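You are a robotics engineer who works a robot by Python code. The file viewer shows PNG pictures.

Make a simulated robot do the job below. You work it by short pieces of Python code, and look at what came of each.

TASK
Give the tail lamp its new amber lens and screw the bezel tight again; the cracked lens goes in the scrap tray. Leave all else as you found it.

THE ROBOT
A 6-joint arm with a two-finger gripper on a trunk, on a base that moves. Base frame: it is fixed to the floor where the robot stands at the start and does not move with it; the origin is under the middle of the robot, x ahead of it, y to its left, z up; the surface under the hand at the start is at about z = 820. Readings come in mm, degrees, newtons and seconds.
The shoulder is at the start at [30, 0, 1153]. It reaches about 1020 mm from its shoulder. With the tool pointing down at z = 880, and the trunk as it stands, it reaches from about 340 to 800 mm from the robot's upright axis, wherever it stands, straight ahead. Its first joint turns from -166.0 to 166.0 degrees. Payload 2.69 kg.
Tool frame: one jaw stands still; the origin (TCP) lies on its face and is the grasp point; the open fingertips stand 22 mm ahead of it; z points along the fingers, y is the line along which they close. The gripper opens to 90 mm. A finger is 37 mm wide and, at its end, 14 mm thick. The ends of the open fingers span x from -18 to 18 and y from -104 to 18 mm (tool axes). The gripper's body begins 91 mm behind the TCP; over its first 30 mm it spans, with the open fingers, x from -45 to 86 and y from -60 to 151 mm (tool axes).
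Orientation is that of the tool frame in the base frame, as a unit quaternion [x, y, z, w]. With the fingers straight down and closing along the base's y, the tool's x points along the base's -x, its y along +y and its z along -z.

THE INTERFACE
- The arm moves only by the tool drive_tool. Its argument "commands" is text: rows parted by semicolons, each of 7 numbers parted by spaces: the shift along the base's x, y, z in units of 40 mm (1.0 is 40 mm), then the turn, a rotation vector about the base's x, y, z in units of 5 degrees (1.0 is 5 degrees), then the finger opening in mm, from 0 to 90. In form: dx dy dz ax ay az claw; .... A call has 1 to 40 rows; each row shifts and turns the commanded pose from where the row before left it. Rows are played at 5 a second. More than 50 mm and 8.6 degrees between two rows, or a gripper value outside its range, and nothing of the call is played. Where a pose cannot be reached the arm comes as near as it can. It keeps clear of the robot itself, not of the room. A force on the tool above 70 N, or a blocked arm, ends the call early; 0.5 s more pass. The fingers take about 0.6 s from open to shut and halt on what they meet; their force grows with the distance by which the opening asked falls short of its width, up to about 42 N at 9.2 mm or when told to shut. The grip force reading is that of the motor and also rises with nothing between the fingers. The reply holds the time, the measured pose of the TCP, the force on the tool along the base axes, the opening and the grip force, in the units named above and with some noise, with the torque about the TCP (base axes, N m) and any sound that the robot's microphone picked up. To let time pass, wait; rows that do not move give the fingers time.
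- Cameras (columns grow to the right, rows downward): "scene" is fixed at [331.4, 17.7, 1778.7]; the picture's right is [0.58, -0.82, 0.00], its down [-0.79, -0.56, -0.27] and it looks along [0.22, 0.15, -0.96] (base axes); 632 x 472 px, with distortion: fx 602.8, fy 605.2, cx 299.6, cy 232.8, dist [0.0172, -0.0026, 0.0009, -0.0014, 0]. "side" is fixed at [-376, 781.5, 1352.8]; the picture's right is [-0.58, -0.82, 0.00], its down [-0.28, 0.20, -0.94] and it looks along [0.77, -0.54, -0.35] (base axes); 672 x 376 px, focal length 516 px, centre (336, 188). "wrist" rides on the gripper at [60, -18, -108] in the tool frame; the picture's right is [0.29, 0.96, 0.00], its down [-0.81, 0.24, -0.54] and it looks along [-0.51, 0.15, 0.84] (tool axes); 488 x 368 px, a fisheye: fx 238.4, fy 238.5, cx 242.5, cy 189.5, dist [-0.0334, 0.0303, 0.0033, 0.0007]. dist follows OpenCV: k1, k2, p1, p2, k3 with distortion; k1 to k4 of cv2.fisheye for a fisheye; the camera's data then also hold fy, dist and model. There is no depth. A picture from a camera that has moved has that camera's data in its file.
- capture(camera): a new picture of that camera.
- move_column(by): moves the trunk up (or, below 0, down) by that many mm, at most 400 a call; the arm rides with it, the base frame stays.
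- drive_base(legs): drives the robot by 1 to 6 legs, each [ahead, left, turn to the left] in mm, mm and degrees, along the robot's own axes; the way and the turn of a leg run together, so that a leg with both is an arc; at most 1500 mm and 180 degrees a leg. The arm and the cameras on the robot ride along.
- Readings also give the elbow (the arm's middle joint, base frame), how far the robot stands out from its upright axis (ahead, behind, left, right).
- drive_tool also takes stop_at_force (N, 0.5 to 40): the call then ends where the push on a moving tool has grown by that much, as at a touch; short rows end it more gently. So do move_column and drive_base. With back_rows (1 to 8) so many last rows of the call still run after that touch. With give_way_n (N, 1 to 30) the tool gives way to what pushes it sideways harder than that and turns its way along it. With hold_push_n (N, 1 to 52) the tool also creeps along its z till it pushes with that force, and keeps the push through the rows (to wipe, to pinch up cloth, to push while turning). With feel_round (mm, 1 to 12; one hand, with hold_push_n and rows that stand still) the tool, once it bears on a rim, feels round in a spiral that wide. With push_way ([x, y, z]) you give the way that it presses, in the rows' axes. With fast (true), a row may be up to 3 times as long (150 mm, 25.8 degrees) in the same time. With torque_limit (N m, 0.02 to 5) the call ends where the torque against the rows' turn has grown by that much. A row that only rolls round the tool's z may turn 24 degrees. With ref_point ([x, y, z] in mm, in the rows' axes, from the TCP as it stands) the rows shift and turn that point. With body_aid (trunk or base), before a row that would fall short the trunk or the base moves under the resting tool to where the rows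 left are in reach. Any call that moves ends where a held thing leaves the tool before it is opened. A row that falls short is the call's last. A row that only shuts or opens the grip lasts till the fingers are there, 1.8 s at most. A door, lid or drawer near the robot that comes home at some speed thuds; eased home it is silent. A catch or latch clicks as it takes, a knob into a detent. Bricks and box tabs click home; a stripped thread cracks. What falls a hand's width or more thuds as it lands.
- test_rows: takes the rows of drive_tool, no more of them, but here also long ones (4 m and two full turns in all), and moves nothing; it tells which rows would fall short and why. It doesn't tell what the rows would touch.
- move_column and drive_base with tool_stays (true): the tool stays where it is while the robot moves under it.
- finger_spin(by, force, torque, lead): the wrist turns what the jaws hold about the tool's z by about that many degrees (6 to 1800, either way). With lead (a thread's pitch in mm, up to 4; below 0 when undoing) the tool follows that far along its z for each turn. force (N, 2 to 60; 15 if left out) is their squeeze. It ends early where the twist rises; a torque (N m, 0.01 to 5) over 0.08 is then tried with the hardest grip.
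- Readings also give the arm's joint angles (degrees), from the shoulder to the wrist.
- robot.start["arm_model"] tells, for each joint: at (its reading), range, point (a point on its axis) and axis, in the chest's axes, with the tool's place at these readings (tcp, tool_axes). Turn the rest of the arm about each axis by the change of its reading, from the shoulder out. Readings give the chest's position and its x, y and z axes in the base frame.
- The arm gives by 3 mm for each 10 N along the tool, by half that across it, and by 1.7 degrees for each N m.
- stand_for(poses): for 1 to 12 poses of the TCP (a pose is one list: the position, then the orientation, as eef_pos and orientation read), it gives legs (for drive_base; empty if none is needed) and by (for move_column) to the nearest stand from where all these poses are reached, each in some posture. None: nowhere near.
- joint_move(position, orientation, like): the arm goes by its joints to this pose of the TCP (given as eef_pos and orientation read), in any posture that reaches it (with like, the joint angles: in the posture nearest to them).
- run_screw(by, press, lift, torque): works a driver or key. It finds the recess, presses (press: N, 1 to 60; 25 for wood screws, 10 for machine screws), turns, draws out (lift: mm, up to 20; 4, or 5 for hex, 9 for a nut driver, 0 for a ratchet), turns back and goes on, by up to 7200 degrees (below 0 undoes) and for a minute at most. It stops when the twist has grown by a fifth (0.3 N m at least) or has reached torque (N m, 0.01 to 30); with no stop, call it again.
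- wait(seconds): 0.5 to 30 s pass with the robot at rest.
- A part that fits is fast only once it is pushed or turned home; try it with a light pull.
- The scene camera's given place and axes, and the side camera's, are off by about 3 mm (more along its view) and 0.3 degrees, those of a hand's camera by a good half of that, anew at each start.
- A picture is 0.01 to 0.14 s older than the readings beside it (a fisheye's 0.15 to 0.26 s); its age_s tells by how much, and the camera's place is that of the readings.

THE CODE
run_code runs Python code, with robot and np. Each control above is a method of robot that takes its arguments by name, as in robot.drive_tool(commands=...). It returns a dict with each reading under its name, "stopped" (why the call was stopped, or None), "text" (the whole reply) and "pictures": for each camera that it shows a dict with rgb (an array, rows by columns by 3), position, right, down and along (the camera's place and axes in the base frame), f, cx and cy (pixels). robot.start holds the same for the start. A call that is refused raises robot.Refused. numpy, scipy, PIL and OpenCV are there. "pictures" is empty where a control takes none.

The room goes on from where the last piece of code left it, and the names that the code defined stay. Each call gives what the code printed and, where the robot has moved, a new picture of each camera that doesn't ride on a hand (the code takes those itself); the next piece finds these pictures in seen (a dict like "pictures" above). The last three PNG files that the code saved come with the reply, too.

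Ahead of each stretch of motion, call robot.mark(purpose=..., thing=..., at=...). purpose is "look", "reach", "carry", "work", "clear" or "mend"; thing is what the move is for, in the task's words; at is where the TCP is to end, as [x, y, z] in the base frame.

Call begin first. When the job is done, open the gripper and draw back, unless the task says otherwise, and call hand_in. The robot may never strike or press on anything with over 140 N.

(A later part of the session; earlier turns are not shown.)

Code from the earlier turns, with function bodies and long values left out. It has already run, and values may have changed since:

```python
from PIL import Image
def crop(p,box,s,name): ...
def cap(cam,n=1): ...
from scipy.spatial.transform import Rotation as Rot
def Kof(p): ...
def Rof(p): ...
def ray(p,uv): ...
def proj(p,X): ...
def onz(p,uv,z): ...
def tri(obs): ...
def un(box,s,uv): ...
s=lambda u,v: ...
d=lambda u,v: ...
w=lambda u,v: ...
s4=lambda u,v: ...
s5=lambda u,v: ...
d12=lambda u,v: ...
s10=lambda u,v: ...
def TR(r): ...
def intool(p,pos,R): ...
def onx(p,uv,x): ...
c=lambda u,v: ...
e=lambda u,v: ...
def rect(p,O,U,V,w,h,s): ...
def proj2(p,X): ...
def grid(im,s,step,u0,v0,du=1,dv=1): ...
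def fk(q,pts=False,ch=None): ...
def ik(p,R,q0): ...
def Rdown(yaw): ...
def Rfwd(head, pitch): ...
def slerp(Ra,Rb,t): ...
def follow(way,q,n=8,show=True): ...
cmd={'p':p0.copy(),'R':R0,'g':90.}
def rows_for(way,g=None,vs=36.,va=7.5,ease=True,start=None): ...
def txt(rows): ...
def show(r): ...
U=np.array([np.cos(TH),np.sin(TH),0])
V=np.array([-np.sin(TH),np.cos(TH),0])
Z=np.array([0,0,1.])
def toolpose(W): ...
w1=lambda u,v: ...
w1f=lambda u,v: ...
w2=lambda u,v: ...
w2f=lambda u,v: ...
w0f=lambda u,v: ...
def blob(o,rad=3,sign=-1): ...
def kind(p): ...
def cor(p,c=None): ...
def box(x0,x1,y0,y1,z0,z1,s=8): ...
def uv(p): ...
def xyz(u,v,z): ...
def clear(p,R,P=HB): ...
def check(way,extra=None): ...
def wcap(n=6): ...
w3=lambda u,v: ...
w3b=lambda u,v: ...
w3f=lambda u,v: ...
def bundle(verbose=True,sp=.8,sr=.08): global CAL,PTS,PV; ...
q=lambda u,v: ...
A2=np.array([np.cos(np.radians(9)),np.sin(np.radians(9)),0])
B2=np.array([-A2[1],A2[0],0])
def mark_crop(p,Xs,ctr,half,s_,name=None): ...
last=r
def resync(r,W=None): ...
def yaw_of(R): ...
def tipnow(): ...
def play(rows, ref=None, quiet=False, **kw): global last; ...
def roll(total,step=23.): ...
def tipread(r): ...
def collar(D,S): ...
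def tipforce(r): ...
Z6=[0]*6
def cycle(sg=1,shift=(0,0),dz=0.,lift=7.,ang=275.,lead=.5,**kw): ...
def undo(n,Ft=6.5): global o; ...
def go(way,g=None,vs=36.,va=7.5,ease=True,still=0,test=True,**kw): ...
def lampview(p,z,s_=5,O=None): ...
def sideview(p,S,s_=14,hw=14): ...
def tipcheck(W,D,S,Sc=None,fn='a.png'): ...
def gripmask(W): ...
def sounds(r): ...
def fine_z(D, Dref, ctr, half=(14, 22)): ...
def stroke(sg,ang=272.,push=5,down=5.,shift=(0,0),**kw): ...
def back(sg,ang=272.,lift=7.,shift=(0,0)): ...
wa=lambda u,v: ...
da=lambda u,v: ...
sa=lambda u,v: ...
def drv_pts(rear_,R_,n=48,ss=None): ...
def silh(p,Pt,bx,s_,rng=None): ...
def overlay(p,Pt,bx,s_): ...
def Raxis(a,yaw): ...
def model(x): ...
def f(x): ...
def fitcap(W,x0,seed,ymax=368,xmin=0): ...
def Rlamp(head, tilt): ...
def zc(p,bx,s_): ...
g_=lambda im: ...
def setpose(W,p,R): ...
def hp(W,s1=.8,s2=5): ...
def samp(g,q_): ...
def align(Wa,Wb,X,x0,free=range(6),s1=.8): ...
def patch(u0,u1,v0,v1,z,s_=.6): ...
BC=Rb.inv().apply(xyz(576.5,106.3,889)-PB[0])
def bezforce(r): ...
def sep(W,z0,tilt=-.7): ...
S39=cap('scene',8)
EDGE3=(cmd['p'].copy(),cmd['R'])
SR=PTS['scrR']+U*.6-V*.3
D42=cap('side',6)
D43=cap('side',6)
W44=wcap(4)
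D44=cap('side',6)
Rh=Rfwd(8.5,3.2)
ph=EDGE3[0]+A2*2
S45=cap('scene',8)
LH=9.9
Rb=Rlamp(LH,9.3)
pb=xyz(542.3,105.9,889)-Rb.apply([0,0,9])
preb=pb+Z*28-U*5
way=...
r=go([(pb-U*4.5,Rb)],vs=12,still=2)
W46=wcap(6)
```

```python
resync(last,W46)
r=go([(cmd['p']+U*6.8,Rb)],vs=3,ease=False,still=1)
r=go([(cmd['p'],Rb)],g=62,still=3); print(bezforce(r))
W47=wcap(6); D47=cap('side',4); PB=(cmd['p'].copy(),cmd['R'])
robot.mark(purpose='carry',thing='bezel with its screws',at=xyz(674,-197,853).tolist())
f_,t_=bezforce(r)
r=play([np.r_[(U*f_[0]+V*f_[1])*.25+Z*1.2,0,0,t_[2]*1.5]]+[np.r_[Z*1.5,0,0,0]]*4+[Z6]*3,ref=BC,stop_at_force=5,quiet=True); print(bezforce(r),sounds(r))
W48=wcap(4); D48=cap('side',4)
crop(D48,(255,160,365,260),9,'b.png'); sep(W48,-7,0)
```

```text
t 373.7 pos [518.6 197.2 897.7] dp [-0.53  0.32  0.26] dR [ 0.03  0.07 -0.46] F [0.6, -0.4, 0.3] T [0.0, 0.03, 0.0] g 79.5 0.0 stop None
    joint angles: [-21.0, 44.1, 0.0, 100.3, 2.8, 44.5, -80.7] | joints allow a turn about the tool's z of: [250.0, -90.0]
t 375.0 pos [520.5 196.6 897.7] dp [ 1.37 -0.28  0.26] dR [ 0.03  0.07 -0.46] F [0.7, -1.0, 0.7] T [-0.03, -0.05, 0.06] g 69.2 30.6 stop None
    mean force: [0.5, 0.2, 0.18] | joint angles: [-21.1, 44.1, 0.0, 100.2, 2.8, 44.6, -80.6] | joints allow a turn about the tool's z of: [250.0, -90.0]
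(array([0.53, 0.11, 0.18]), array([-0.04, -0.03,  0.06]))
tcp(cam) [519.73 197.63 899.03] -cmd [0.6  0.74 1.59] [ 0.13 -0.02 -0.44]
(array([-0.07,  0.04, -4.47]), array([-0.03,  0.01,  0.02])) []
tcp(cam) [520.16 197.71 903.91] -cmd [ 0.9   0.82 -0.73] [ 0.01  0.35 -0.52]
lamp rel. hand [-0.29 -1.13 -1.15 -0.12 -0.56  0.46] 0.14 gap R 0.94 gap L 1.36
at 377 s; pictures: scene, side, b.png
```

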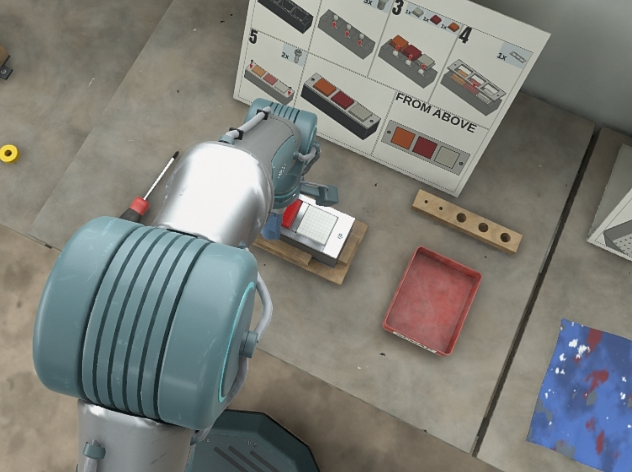

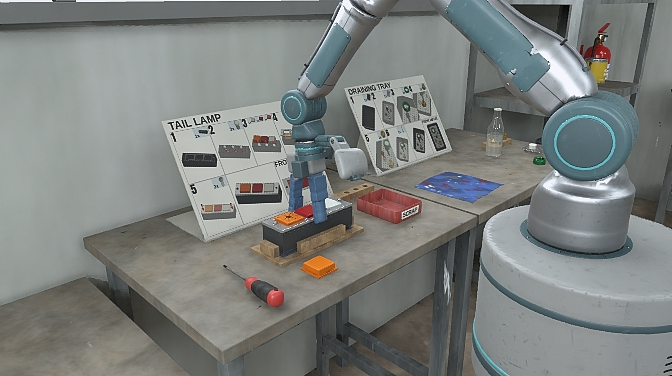

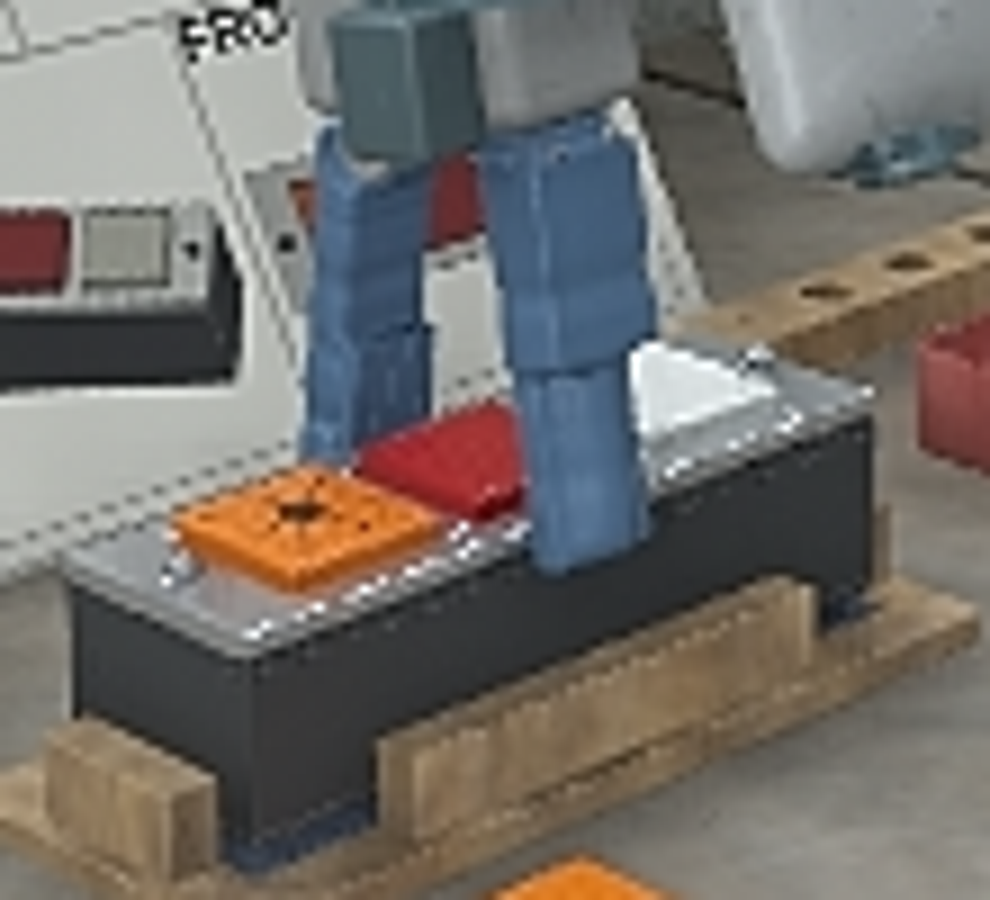

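```python
robot.mark(purpose='mend',thing='bezel, lighter grip so the housing stays',at=(PB[0]+Z*8).tolist())
r=play([np.r_[-Z*2.2,0,0,0]]*3+[Z6],ref=BC,quiet=True); print(bezforce(r))
r=go([(cmd['p'],cmd['R'])],g=67,still=3); print(bezforce(r))
r=play([np.r_[Z*1.3,0,0,0]]*5+[Z6]*3,ref=BC,stop_at_force=5,quiet=True); print(bezforce(r),sounds(r),r['gripper_width'],r['finger_force'])
W48=wcap(4); D48=cap('side',4)
crop(D48,(255,160,365,260),9,'b.png'); sep(W48,-5,0)
```

```text
(array([-1.06, -0.83,  3.9 ]), array([-0.04, -0.  , -0.04]))
t 379.6 pos [518.5 198.  898.6] dp [-0.76  1.11  0.56] dR [-0.04 -0.03 -0.46] F [-1.7, -0.8, 0.6] T [0.02, 0.04, 0.01] g 69.3 10.4 stop None
    mean force: [-1.44, -0.76, 0.32] | joint angles: [-21.2, 44.0, 0.0, 100.2, 2.6, 44.8, -80.3] | joints allow a turn about the tool's z of: [250.0, -90.0]
(array([-1.55, -0.51,  0.32]), array([0.03, 0.03, 0.03]))
(array([ 0.21, -0.21, -1.9 ]), array([-0.1 , -0.01, -0.  ])) [] 69.3 9.9
tcp(cam) [517.78 197.04 905.  ] -cmd [-1.48  0.16  0.46] [-0.16  0.02 -0.44]
lamp rel. hand [ 0.5  -0.36 -6.77  0.24  0.24  0.46] 0.25 gap R 7.19 gap L 6.36
at 381 s; pictures: scene, side, b.png
```

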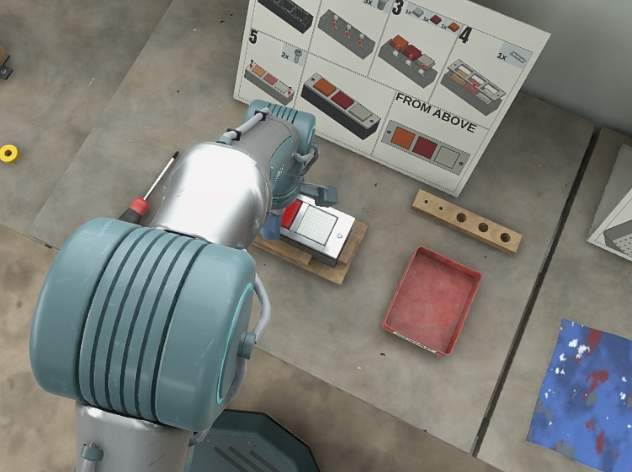

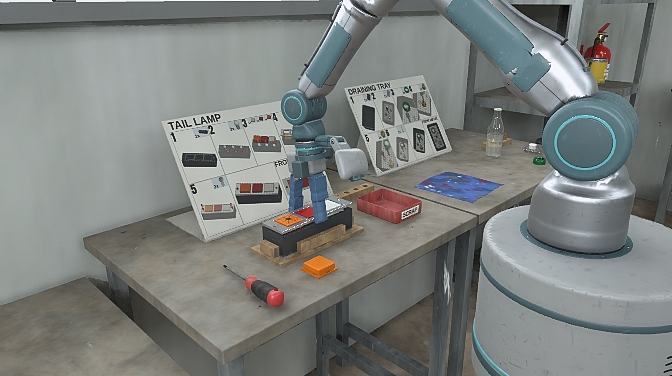

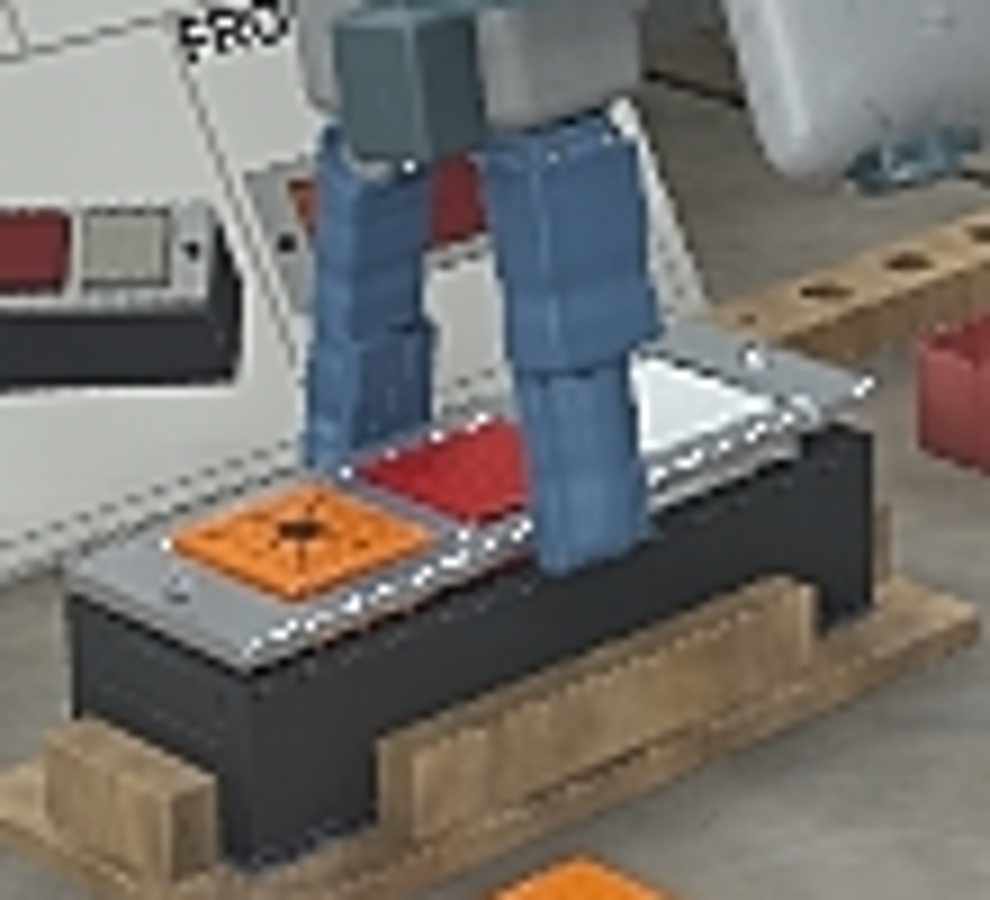

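```python
BR=BC+Rb.inv().apply(-V*98); BL=BC+Rb.inv().apply(V*98)
r=go([(cmd['p'],cmd['R'])],g=60,still=2); print(bezforce(r))
for i in range(2):
    r=play([np.r_[0,0,0,U*.3]]*2+[Z6]*3,ref=BR,quiet=True); f_,t_=bezforce(r); print(f_,t_,sounds(r))
    if t_[0]>-.05: break
W49=wcap(4); D49=cap('side',4)
crop(D49,(255,160,365,260),9,'b.png'); sep(W49,-7,0)
```

```text
t 382.4 pos [517.5 196.9 904.3] dp [-1.76  0.01 -0.24] dR [-0.03  0.31 -0.05] F [0.9, -0.1, -0.9] T [-0.12, -0.01, -0.03] g 68.5 39.1 stop None
    mean force: [0.23, 0.13, -1.48] | joint angles: [-21.1, 43.5, 0.0, 100.1, 2.6, 45.6, -80.8] | joints allow a turn about the tool's z of: [250.0, -90.0]
(array([ 0.25,  0.09, -1.48]), array([-0.12, -0.04, -0.03]))
[-0.12  0.03 -1.33] [ 0.01 -0.01 -0.03] []
tcp(cam) [518.06 196.76 905.14] -cmd [-1.21 -0.03 -0.43] [0.01 0.09 0.01]
lamp rel. hand [ 0.01 -1.31 -7.34 -0.58  0.15 -0.08] 0.25 gap R 6.32 gap L 8.33
at 384 s; pictures: scene, side, b.png
```

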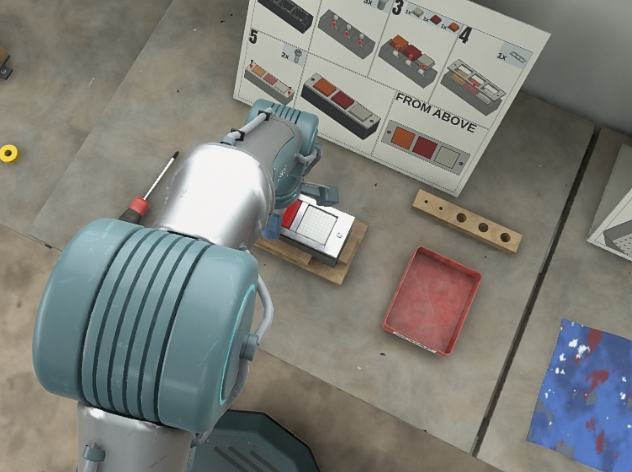

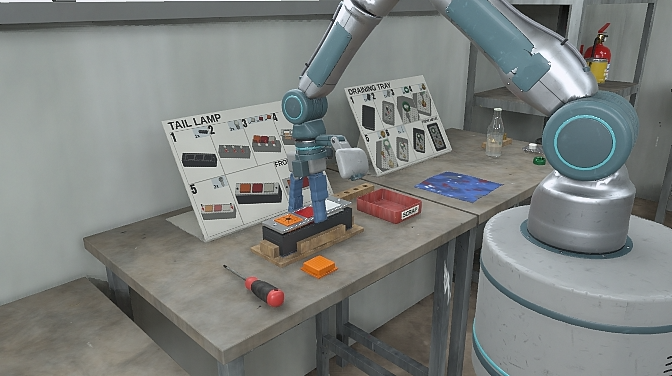

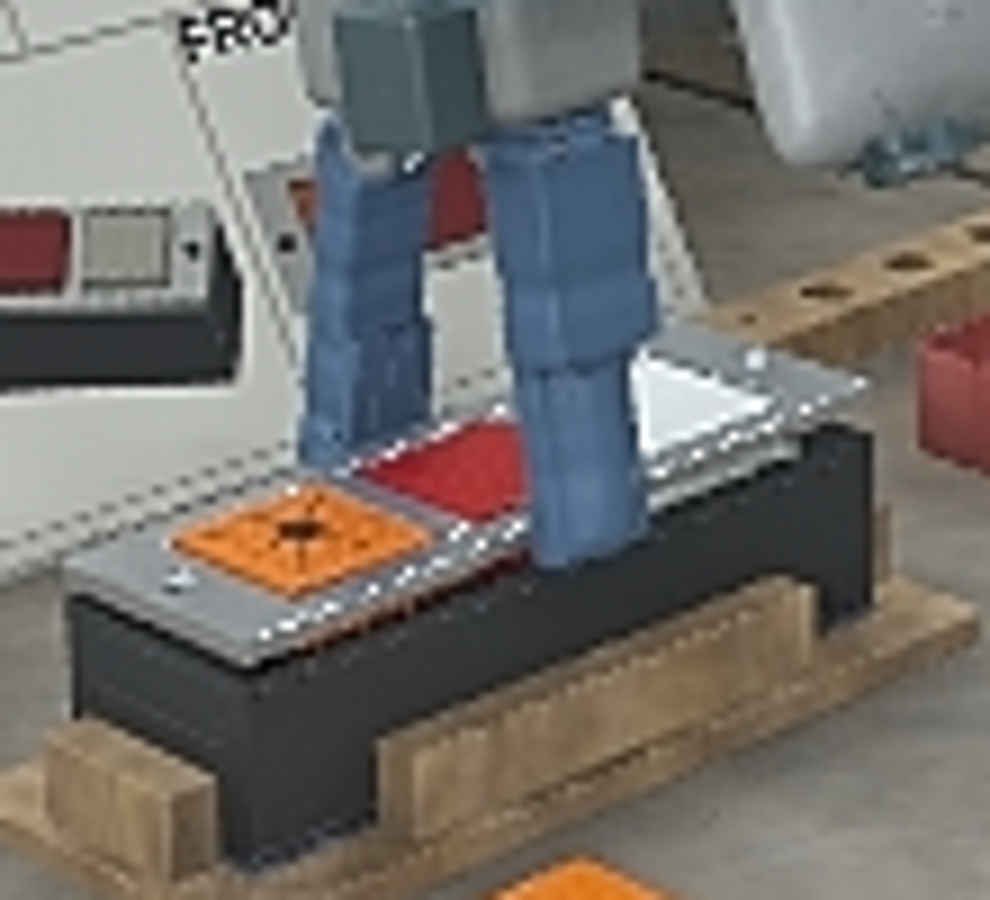

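```python
robot.mark(purpose='carry',thing='bezel with its screws',at=xyz(674,-197,853).tolist())
r=play([np.r_[Z*1.0,U*.4]]*4+[np.r_[Z*3,0,0,0]]*3+[np.r_[Z*5,0,0,0]]*3+[Z6]*3,ref=BR,quiet=True,stop_at_force=4); print(bezforce(r),sounds(r))
W50=wcap(6); D50=cap('side',6); S50=cap('scene',4)
crop(D50,(255,160,365,260),9,'b.png'); crop(W50,(0,0,488,368),2.5,'a.png')
Image.fromarray(np.vstack([lampview(W47,889),lampview(setpose(W50,W47['tcp'],W47['R']),889)])).save('c.png')
```

```text
(array([ 0.28,  0.27, -0.51]), array([-0.03, -0.03, -0.01])) []
tcp(cam) [518.92 197.19 936.87] -cmd [-0.4   0.71  0.56] [-0.09  0.07 -0.1 ]
at 386 s; pictures: scene, side, b.png, a.png, c.png
```

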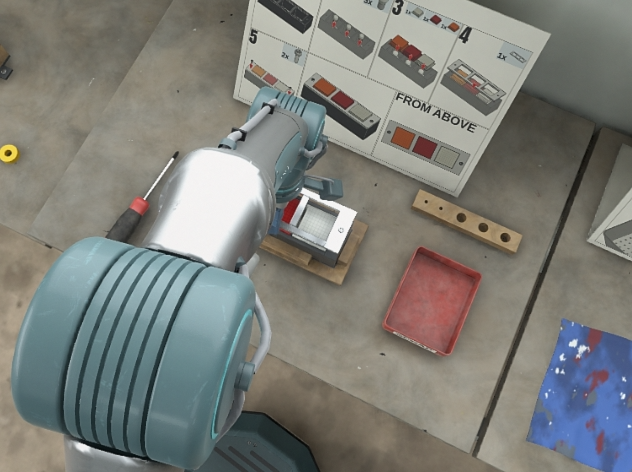

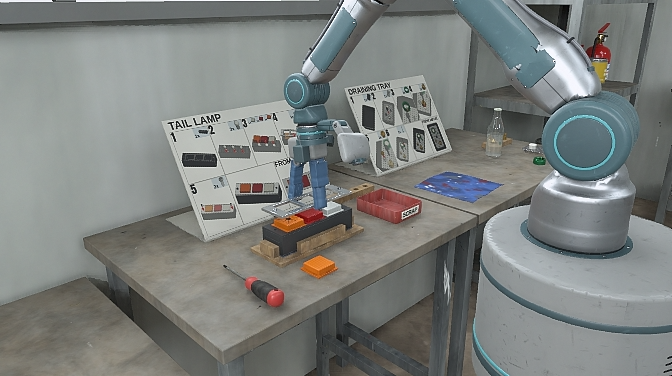

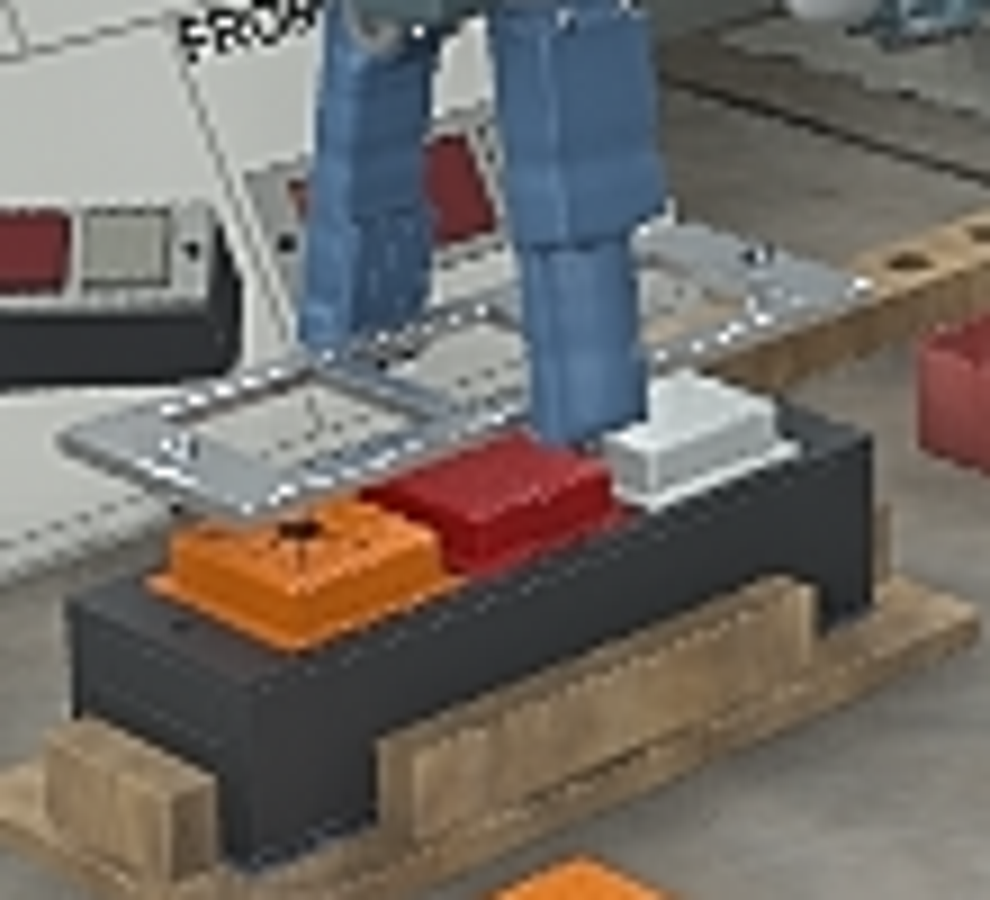

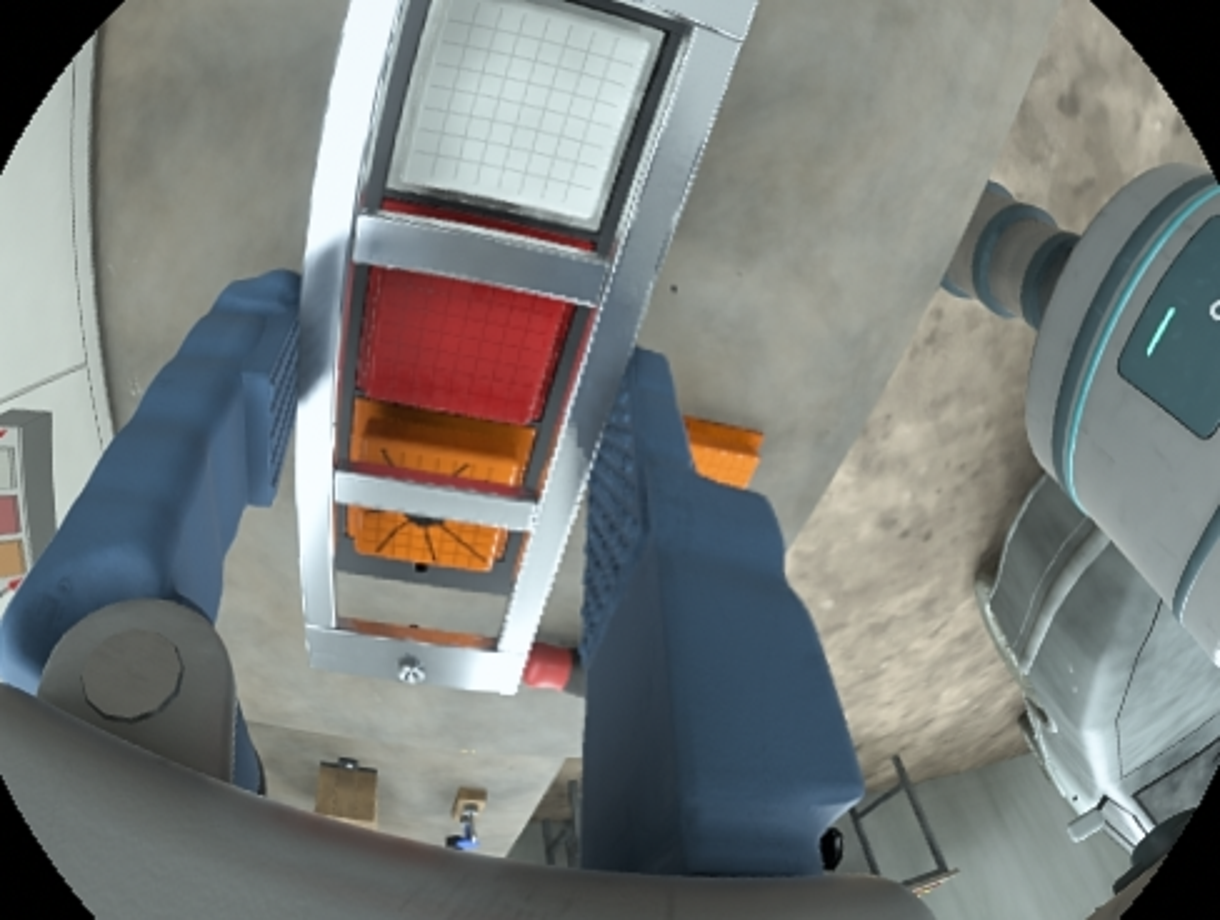

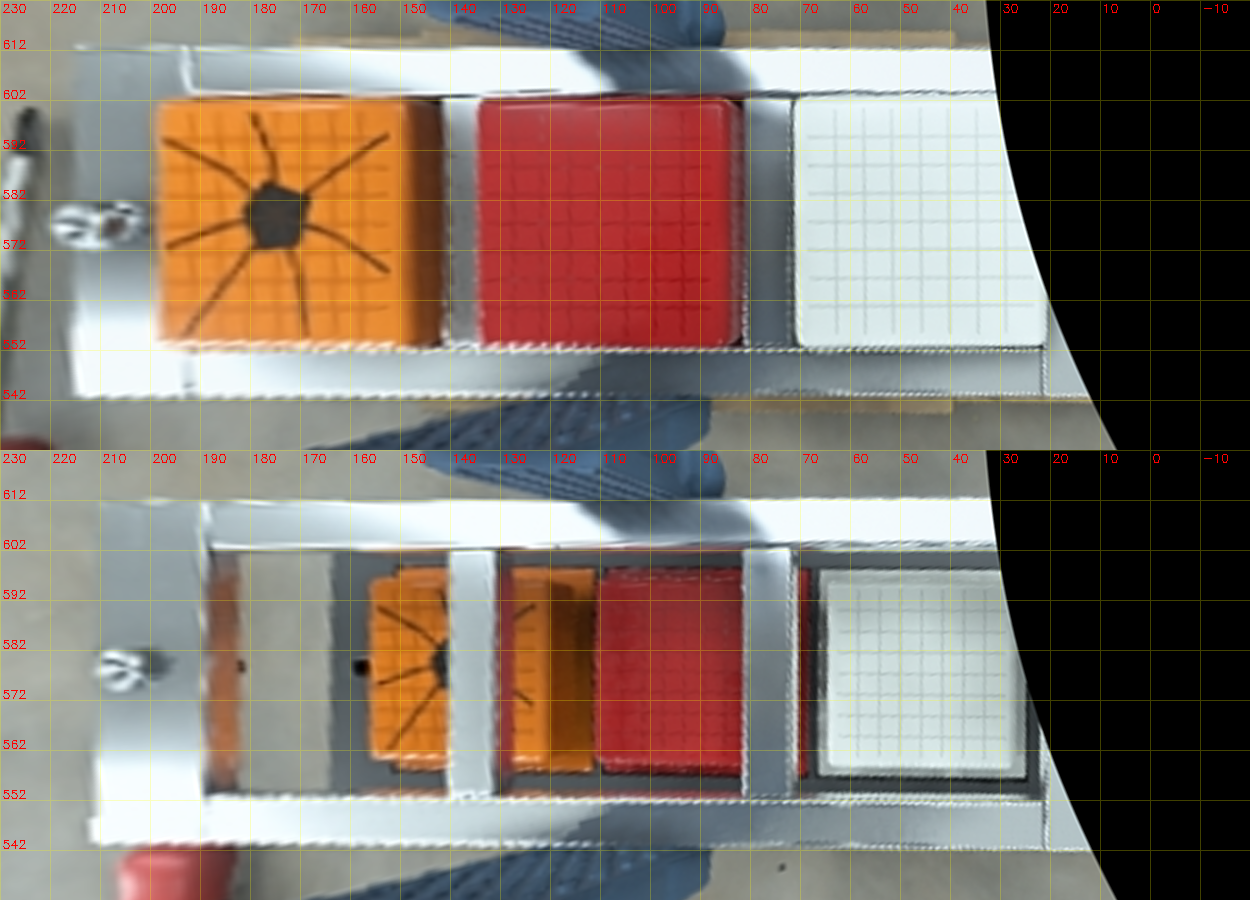

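```python
resync(last,W50)
Rlev=Rot.from_rotvec(np.radians(-.45)*U)*cmd['R']
Rk=Rot.from_euler('z',20,degrees=True)*Rlev
ck=xyz(706.6,-195,843.8); pk=ck-Rk.apply(BC)
way=[(xyz(600,-60,935),slerp(Rlev,Rk,.6)),(pk+Z*50-U*8,Rk),(pk+Z*8,Rk)]
check(way)
robot.mark(purpose='carry',thing='bezel with its screws',at=pk.tolist())
r=go(way,vs=24,still=2)
W51=wcap(6); D51=cap('side',6); S51=cap('scene',8)
crop(W51,(0,0,488,368),2.5,'a.png'); crop(D51,(300,130,410,230),9,'b.png')
```

```text
body {'table': 118, 'lamp': 115, 'fix': 158, 'newlens': 195, 'tray': 101, 'block': 100}
fingers {'table': 7, 'lamp': 5, 'fix': 47, 'newlens': 84, 'tray': 23, 'block': -8}
[602.  42. 935.] [  -5.   46.    0.   89.   -1.   55. -106.] min|q6| 49.0 q7 -106.0 -86.0
[693. -91. 903.] [   6.   61.    0.   63.   -5.   64. -124.] min|q6| 55.0 q7 -124.0 -109.0
[701. -89. 861.] [   6.   66.    0.   60.   -5.   63. -124.] min|q6| 63.0 q7 -124.0 -124.0
t 390.8 pos [702.2 -88.7 860.4] dp [ 1.57  0.79 -0.3 ] dR [-0.08  0.12 -0.37] F [-0.5, -0.6, -1.4] T [0.01, 0.01, 0.0] g 68.5 39.3 stop None
    mean force: [0.06, -0.04, -0.85] | joint angles: [6.0, 64.9, 0.0, 61.5, -4.8, 62.1, -123.2] | joints allow a turn about the tool's z of: [290.0, -40.0]
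tcp(cam) [702.28 -89.74 861.98] -cmd [ 1.65 -0.25  1.27] [-0.12  0.2  -0.31]
at 391 s; pictures: scene, side, a.png, b.png
```

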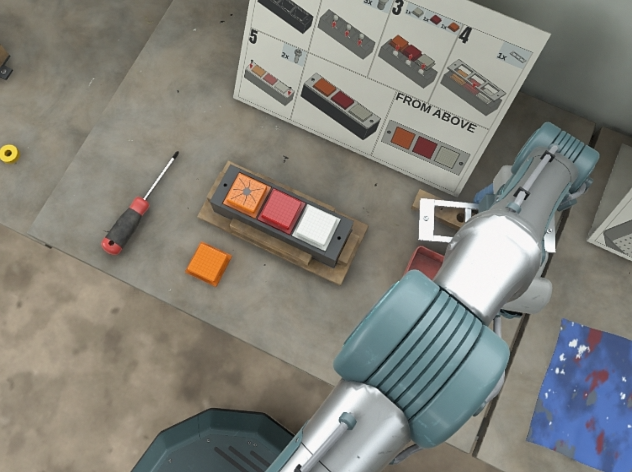

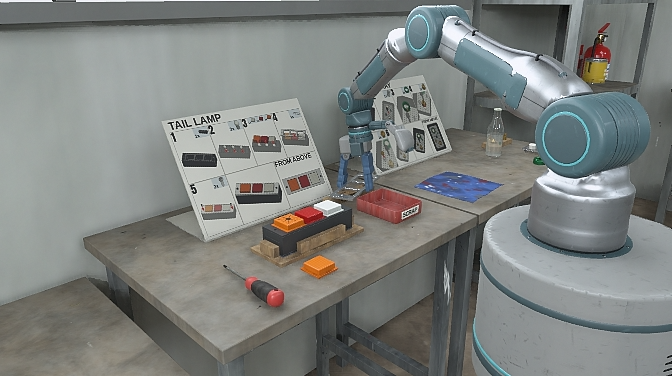

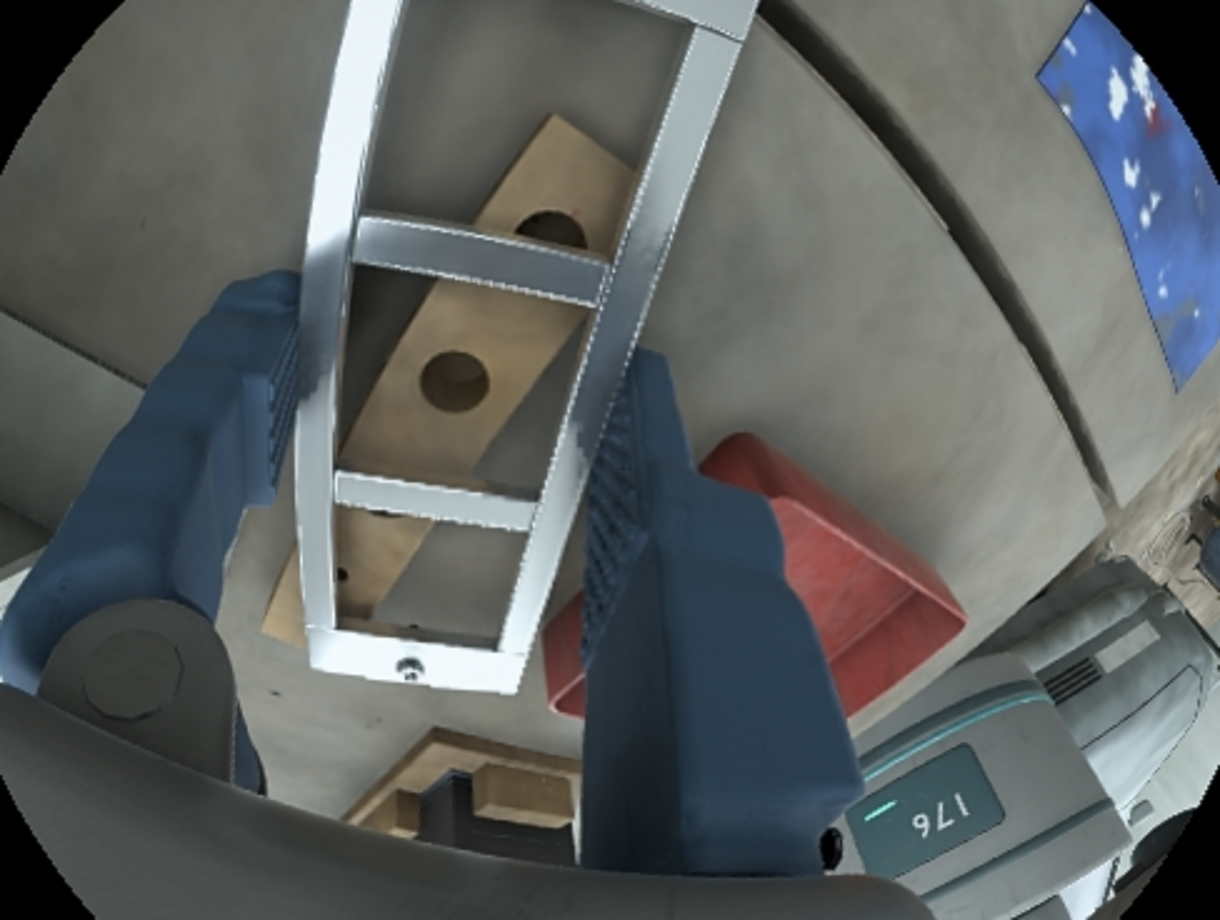

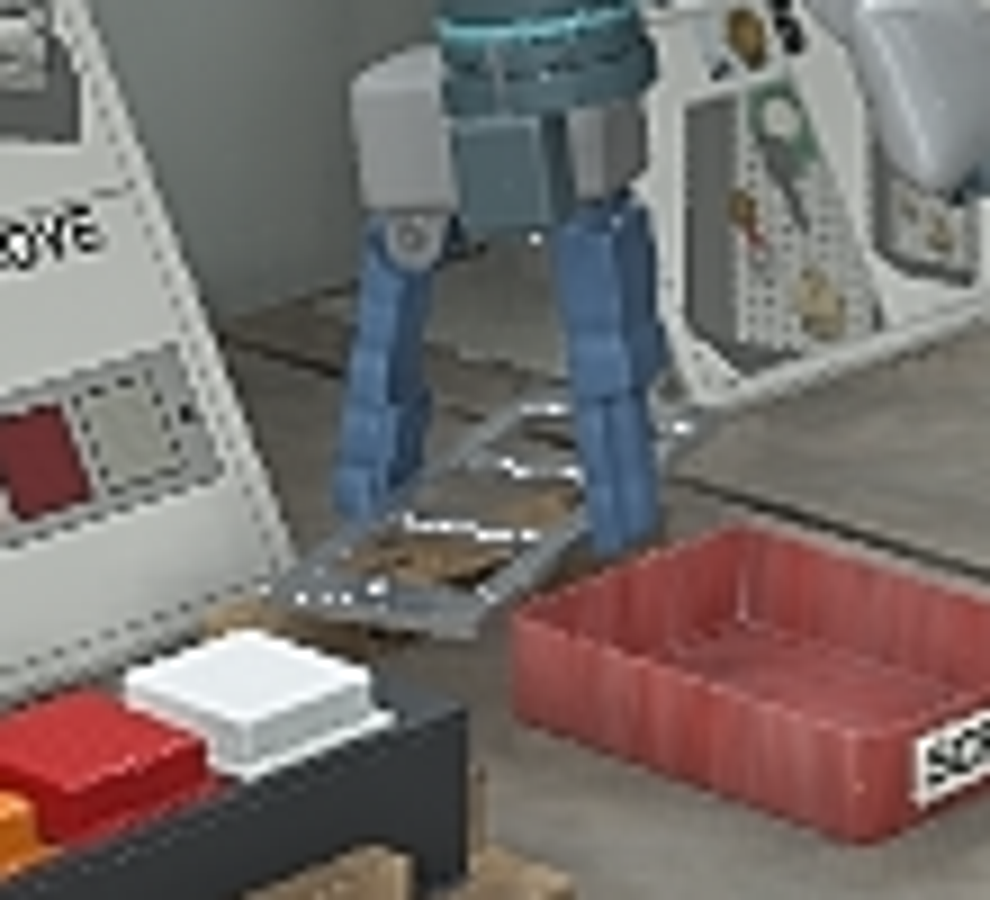

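```python
resync(last,W51)
r=go([(pk-Z*4,Rk)],vs=1.6,ease=False,stop_at_force=3)
resync(r)
robot.mark(purpose='clear',thing='bezel',at=(cmd['p']+Z*50).tolist())
r=go([(cmd['p'],cmd['R'])],g=79,still=1)
W52=wcap(6); PK=(cmd['p'].copy(),cmd['R'])
crop(W52,(0,0,488,368),2.5,'a.png')
Image.fromarray(np.vstack([lampview(S51,885),lampview(S51,897)])).save('b.png')
Image.fromarray(np.hstack([grid(rect(cor(S51),xyz(510,230,z_),-V,-U,90,90,7),7,10,230,510,-1,-1) for z_ in (823,837.5)])).save('c.png')
```

```text
t 392.6 pos [700.9 -90.3 854.2] dp [ 0.27 -0.81  5.5 ] dR [ 0.15 -0.23  0.24] F [-0.1, 0.0, 0.4] T [-0.09, -0.02, -0.01] g 68.5 39.5 stop stopped in row 6: the force on the tool changed by as much as was asked; the commanded pose now lies on the row's line, as far along as the tool got
    joint angles: [6.2, 65.1, 0.0, 62.2, -4.6, 60.9, -123.8] | joints allow a turn about the tool's z of: [290.0, -40.0] | stopped in row 6: the force on the tool changed by as much as was asked; the commanded pose now lies on the row's line, as far along as the tool got
t 393.3 pos [701.3 -90.3 853.7] dp [ 0.48 -0.09 -1.5 ] dR [-0.08  0.07  0.  ] F [0.4, 0.5, 0.5] T [0.0, 0.02, -0.03] g 78.7 0.0 stop None
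    mean force: [-0.2, -0.03, 0.48] | joint angles: [6.1, 65.2, 0.0, 62.0, -4.6, 61.0, -123.7] | joints allow a turn about the tool's z of: [290.0, -40.0]
tcp(cam) [701.1  -90.01 855.69] -cmd [0.28 0.2  0.49] [-0.04  0.12 -0.14]
at 393 s; pictures: scene, side, a.png, b.png, c.png
```

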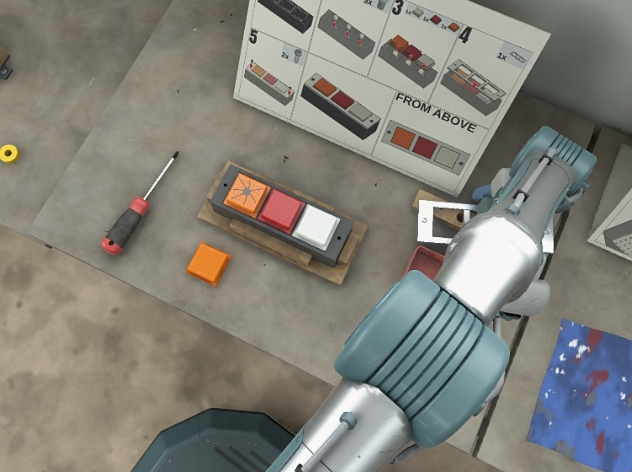

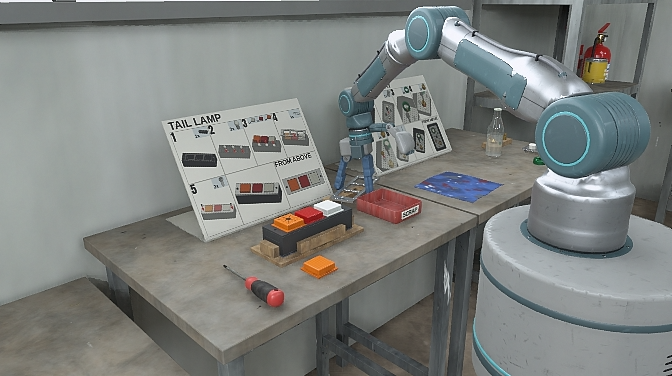

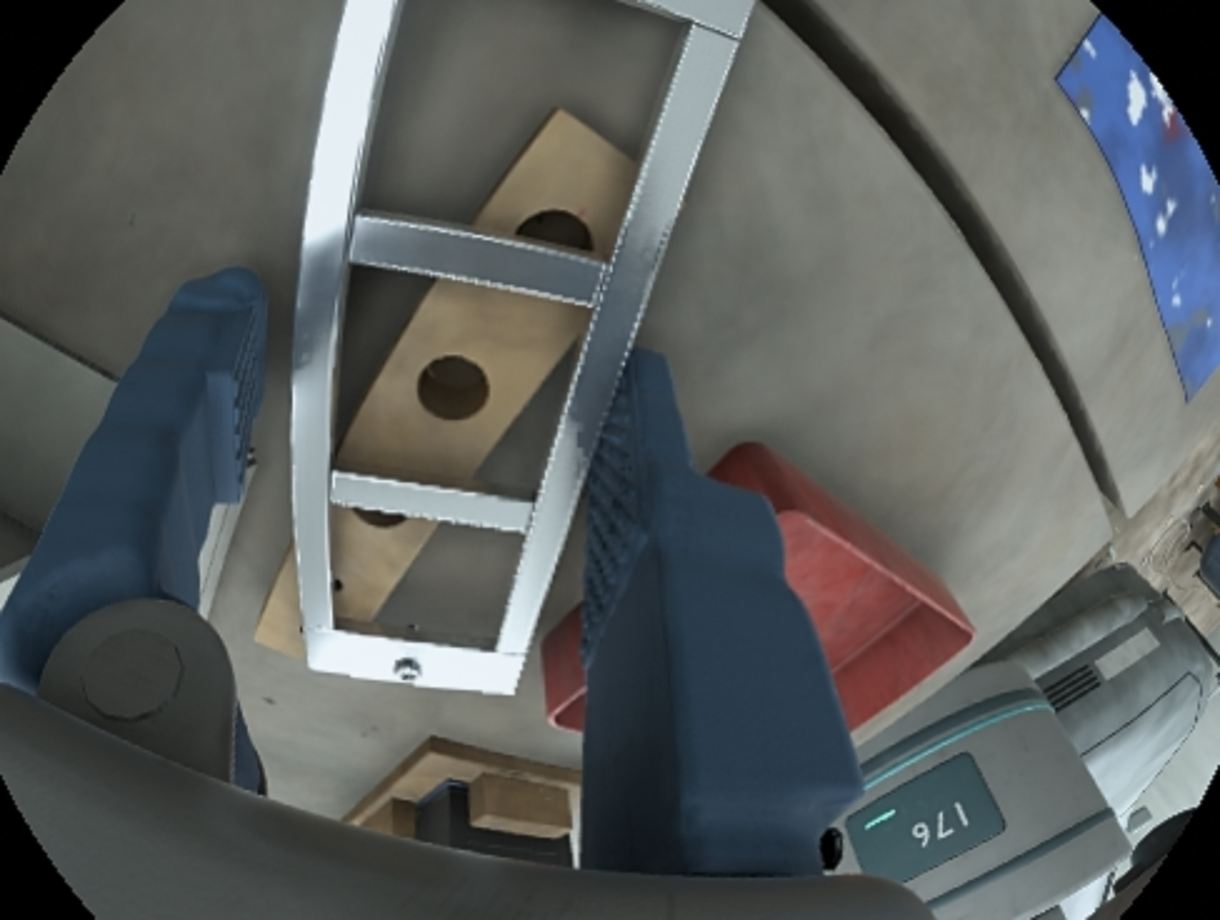

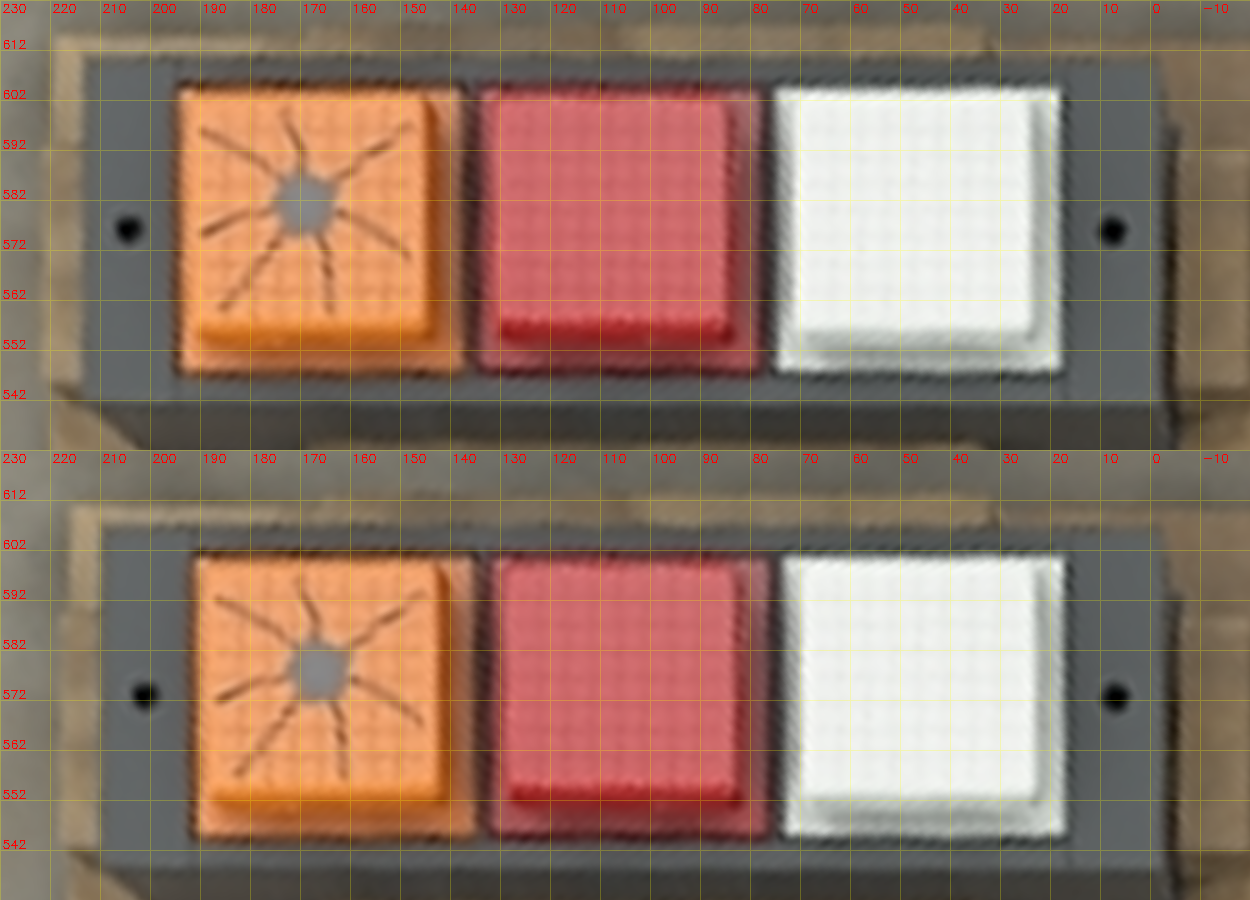

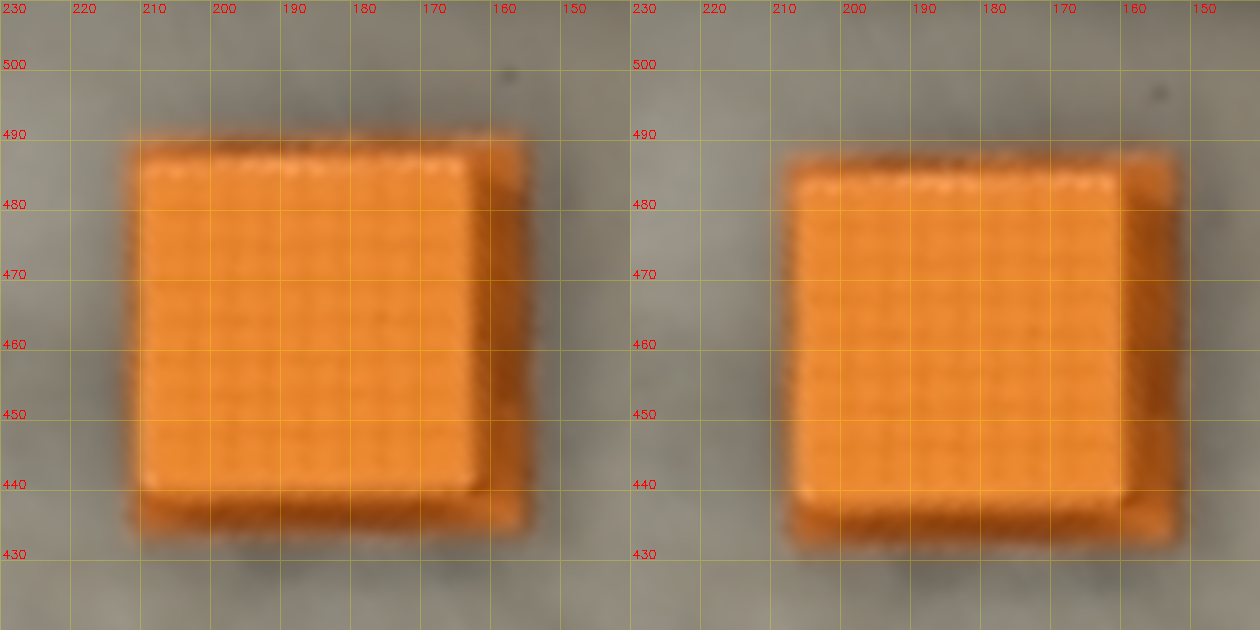

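```python
Uk=Rot.from_euler('z',20,degrees=True).apply(U)
LH=9.55; Rl=Rlamp(LH,2.5)
pl=xyz(552,166.3,886)-Rl.apply([0,0,21.7])
r=go([(cmd['p']-Uk*4+Z*1,cmd['R'])],vs=4)
robot.mark(purpose='reach',thing='cracked lens',at=pl.tolist())
way=[(cmd['p']+Z*45,cmd['R'],79),(xyz(600,-40,950),slerp(cmd['R'],Rl,.6),58),(pl+Z*36-U*5-V*10,Rl,58),(pl+Z*20-U*4.5,Rl,58)]
r=go(way,vs=34,still=3)
W53=wcap(6); D53=cap('side',4)
def lv(p,z,u0,v0,hw=45,s_=7): return grid(rect(cor(p),xyz(u0+hw,v0+hw,z),-V,-U,2*hw,2*hw,s_),s_,5,v0+hw,u0+hw,-1,-1)
Image.fromarray(np.hstack([lv(W53,884.5,575,165),lv(W53,897,575,165)])).save('a.png')
crop(W53,(0,0,488,368),2.5,'b.png')
```

```text
t 394.1 pos [698.4 -89.7 854.9] dp [ 1.06  2.49 -1.3 ] dR [ 0.02  0.01 -0.  ] F [-0.4, 0.2, -0.2] T [0.01, 0.01, -0.01] g 78.7 0.0 stop None
    joint angles: [6.3, 64.5, 0.0, 63.2, -4.7, 60.5, -123.8] | joints allow a turn about the tool's z of: [290.0, -40.0]
t 398.4 pos [512.8 258.8 929.1] dp [0.21 2.47 1.42] dR [0.04 0.11 0.03] F [0.2, -0.1, -0.5] T [0.0, -0.01, 0.03] g 57.8 0.0 stop None
    mean force: [0.01, -0.09, -0.25] | joint angles: [-27.8, 40.0, 0.0, 101.8, 1.4, 40.4, -72.8] | joints allow a turn about the tool's z of: [240.0, -100.0]
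tcp(cam) [512.85 257.61 929.48] -cmd [0.26 1.28 1.8 ] [ 0.14  0.11 -0.08]
at 398 s; pictures: scene, side, a.png, b.png
```

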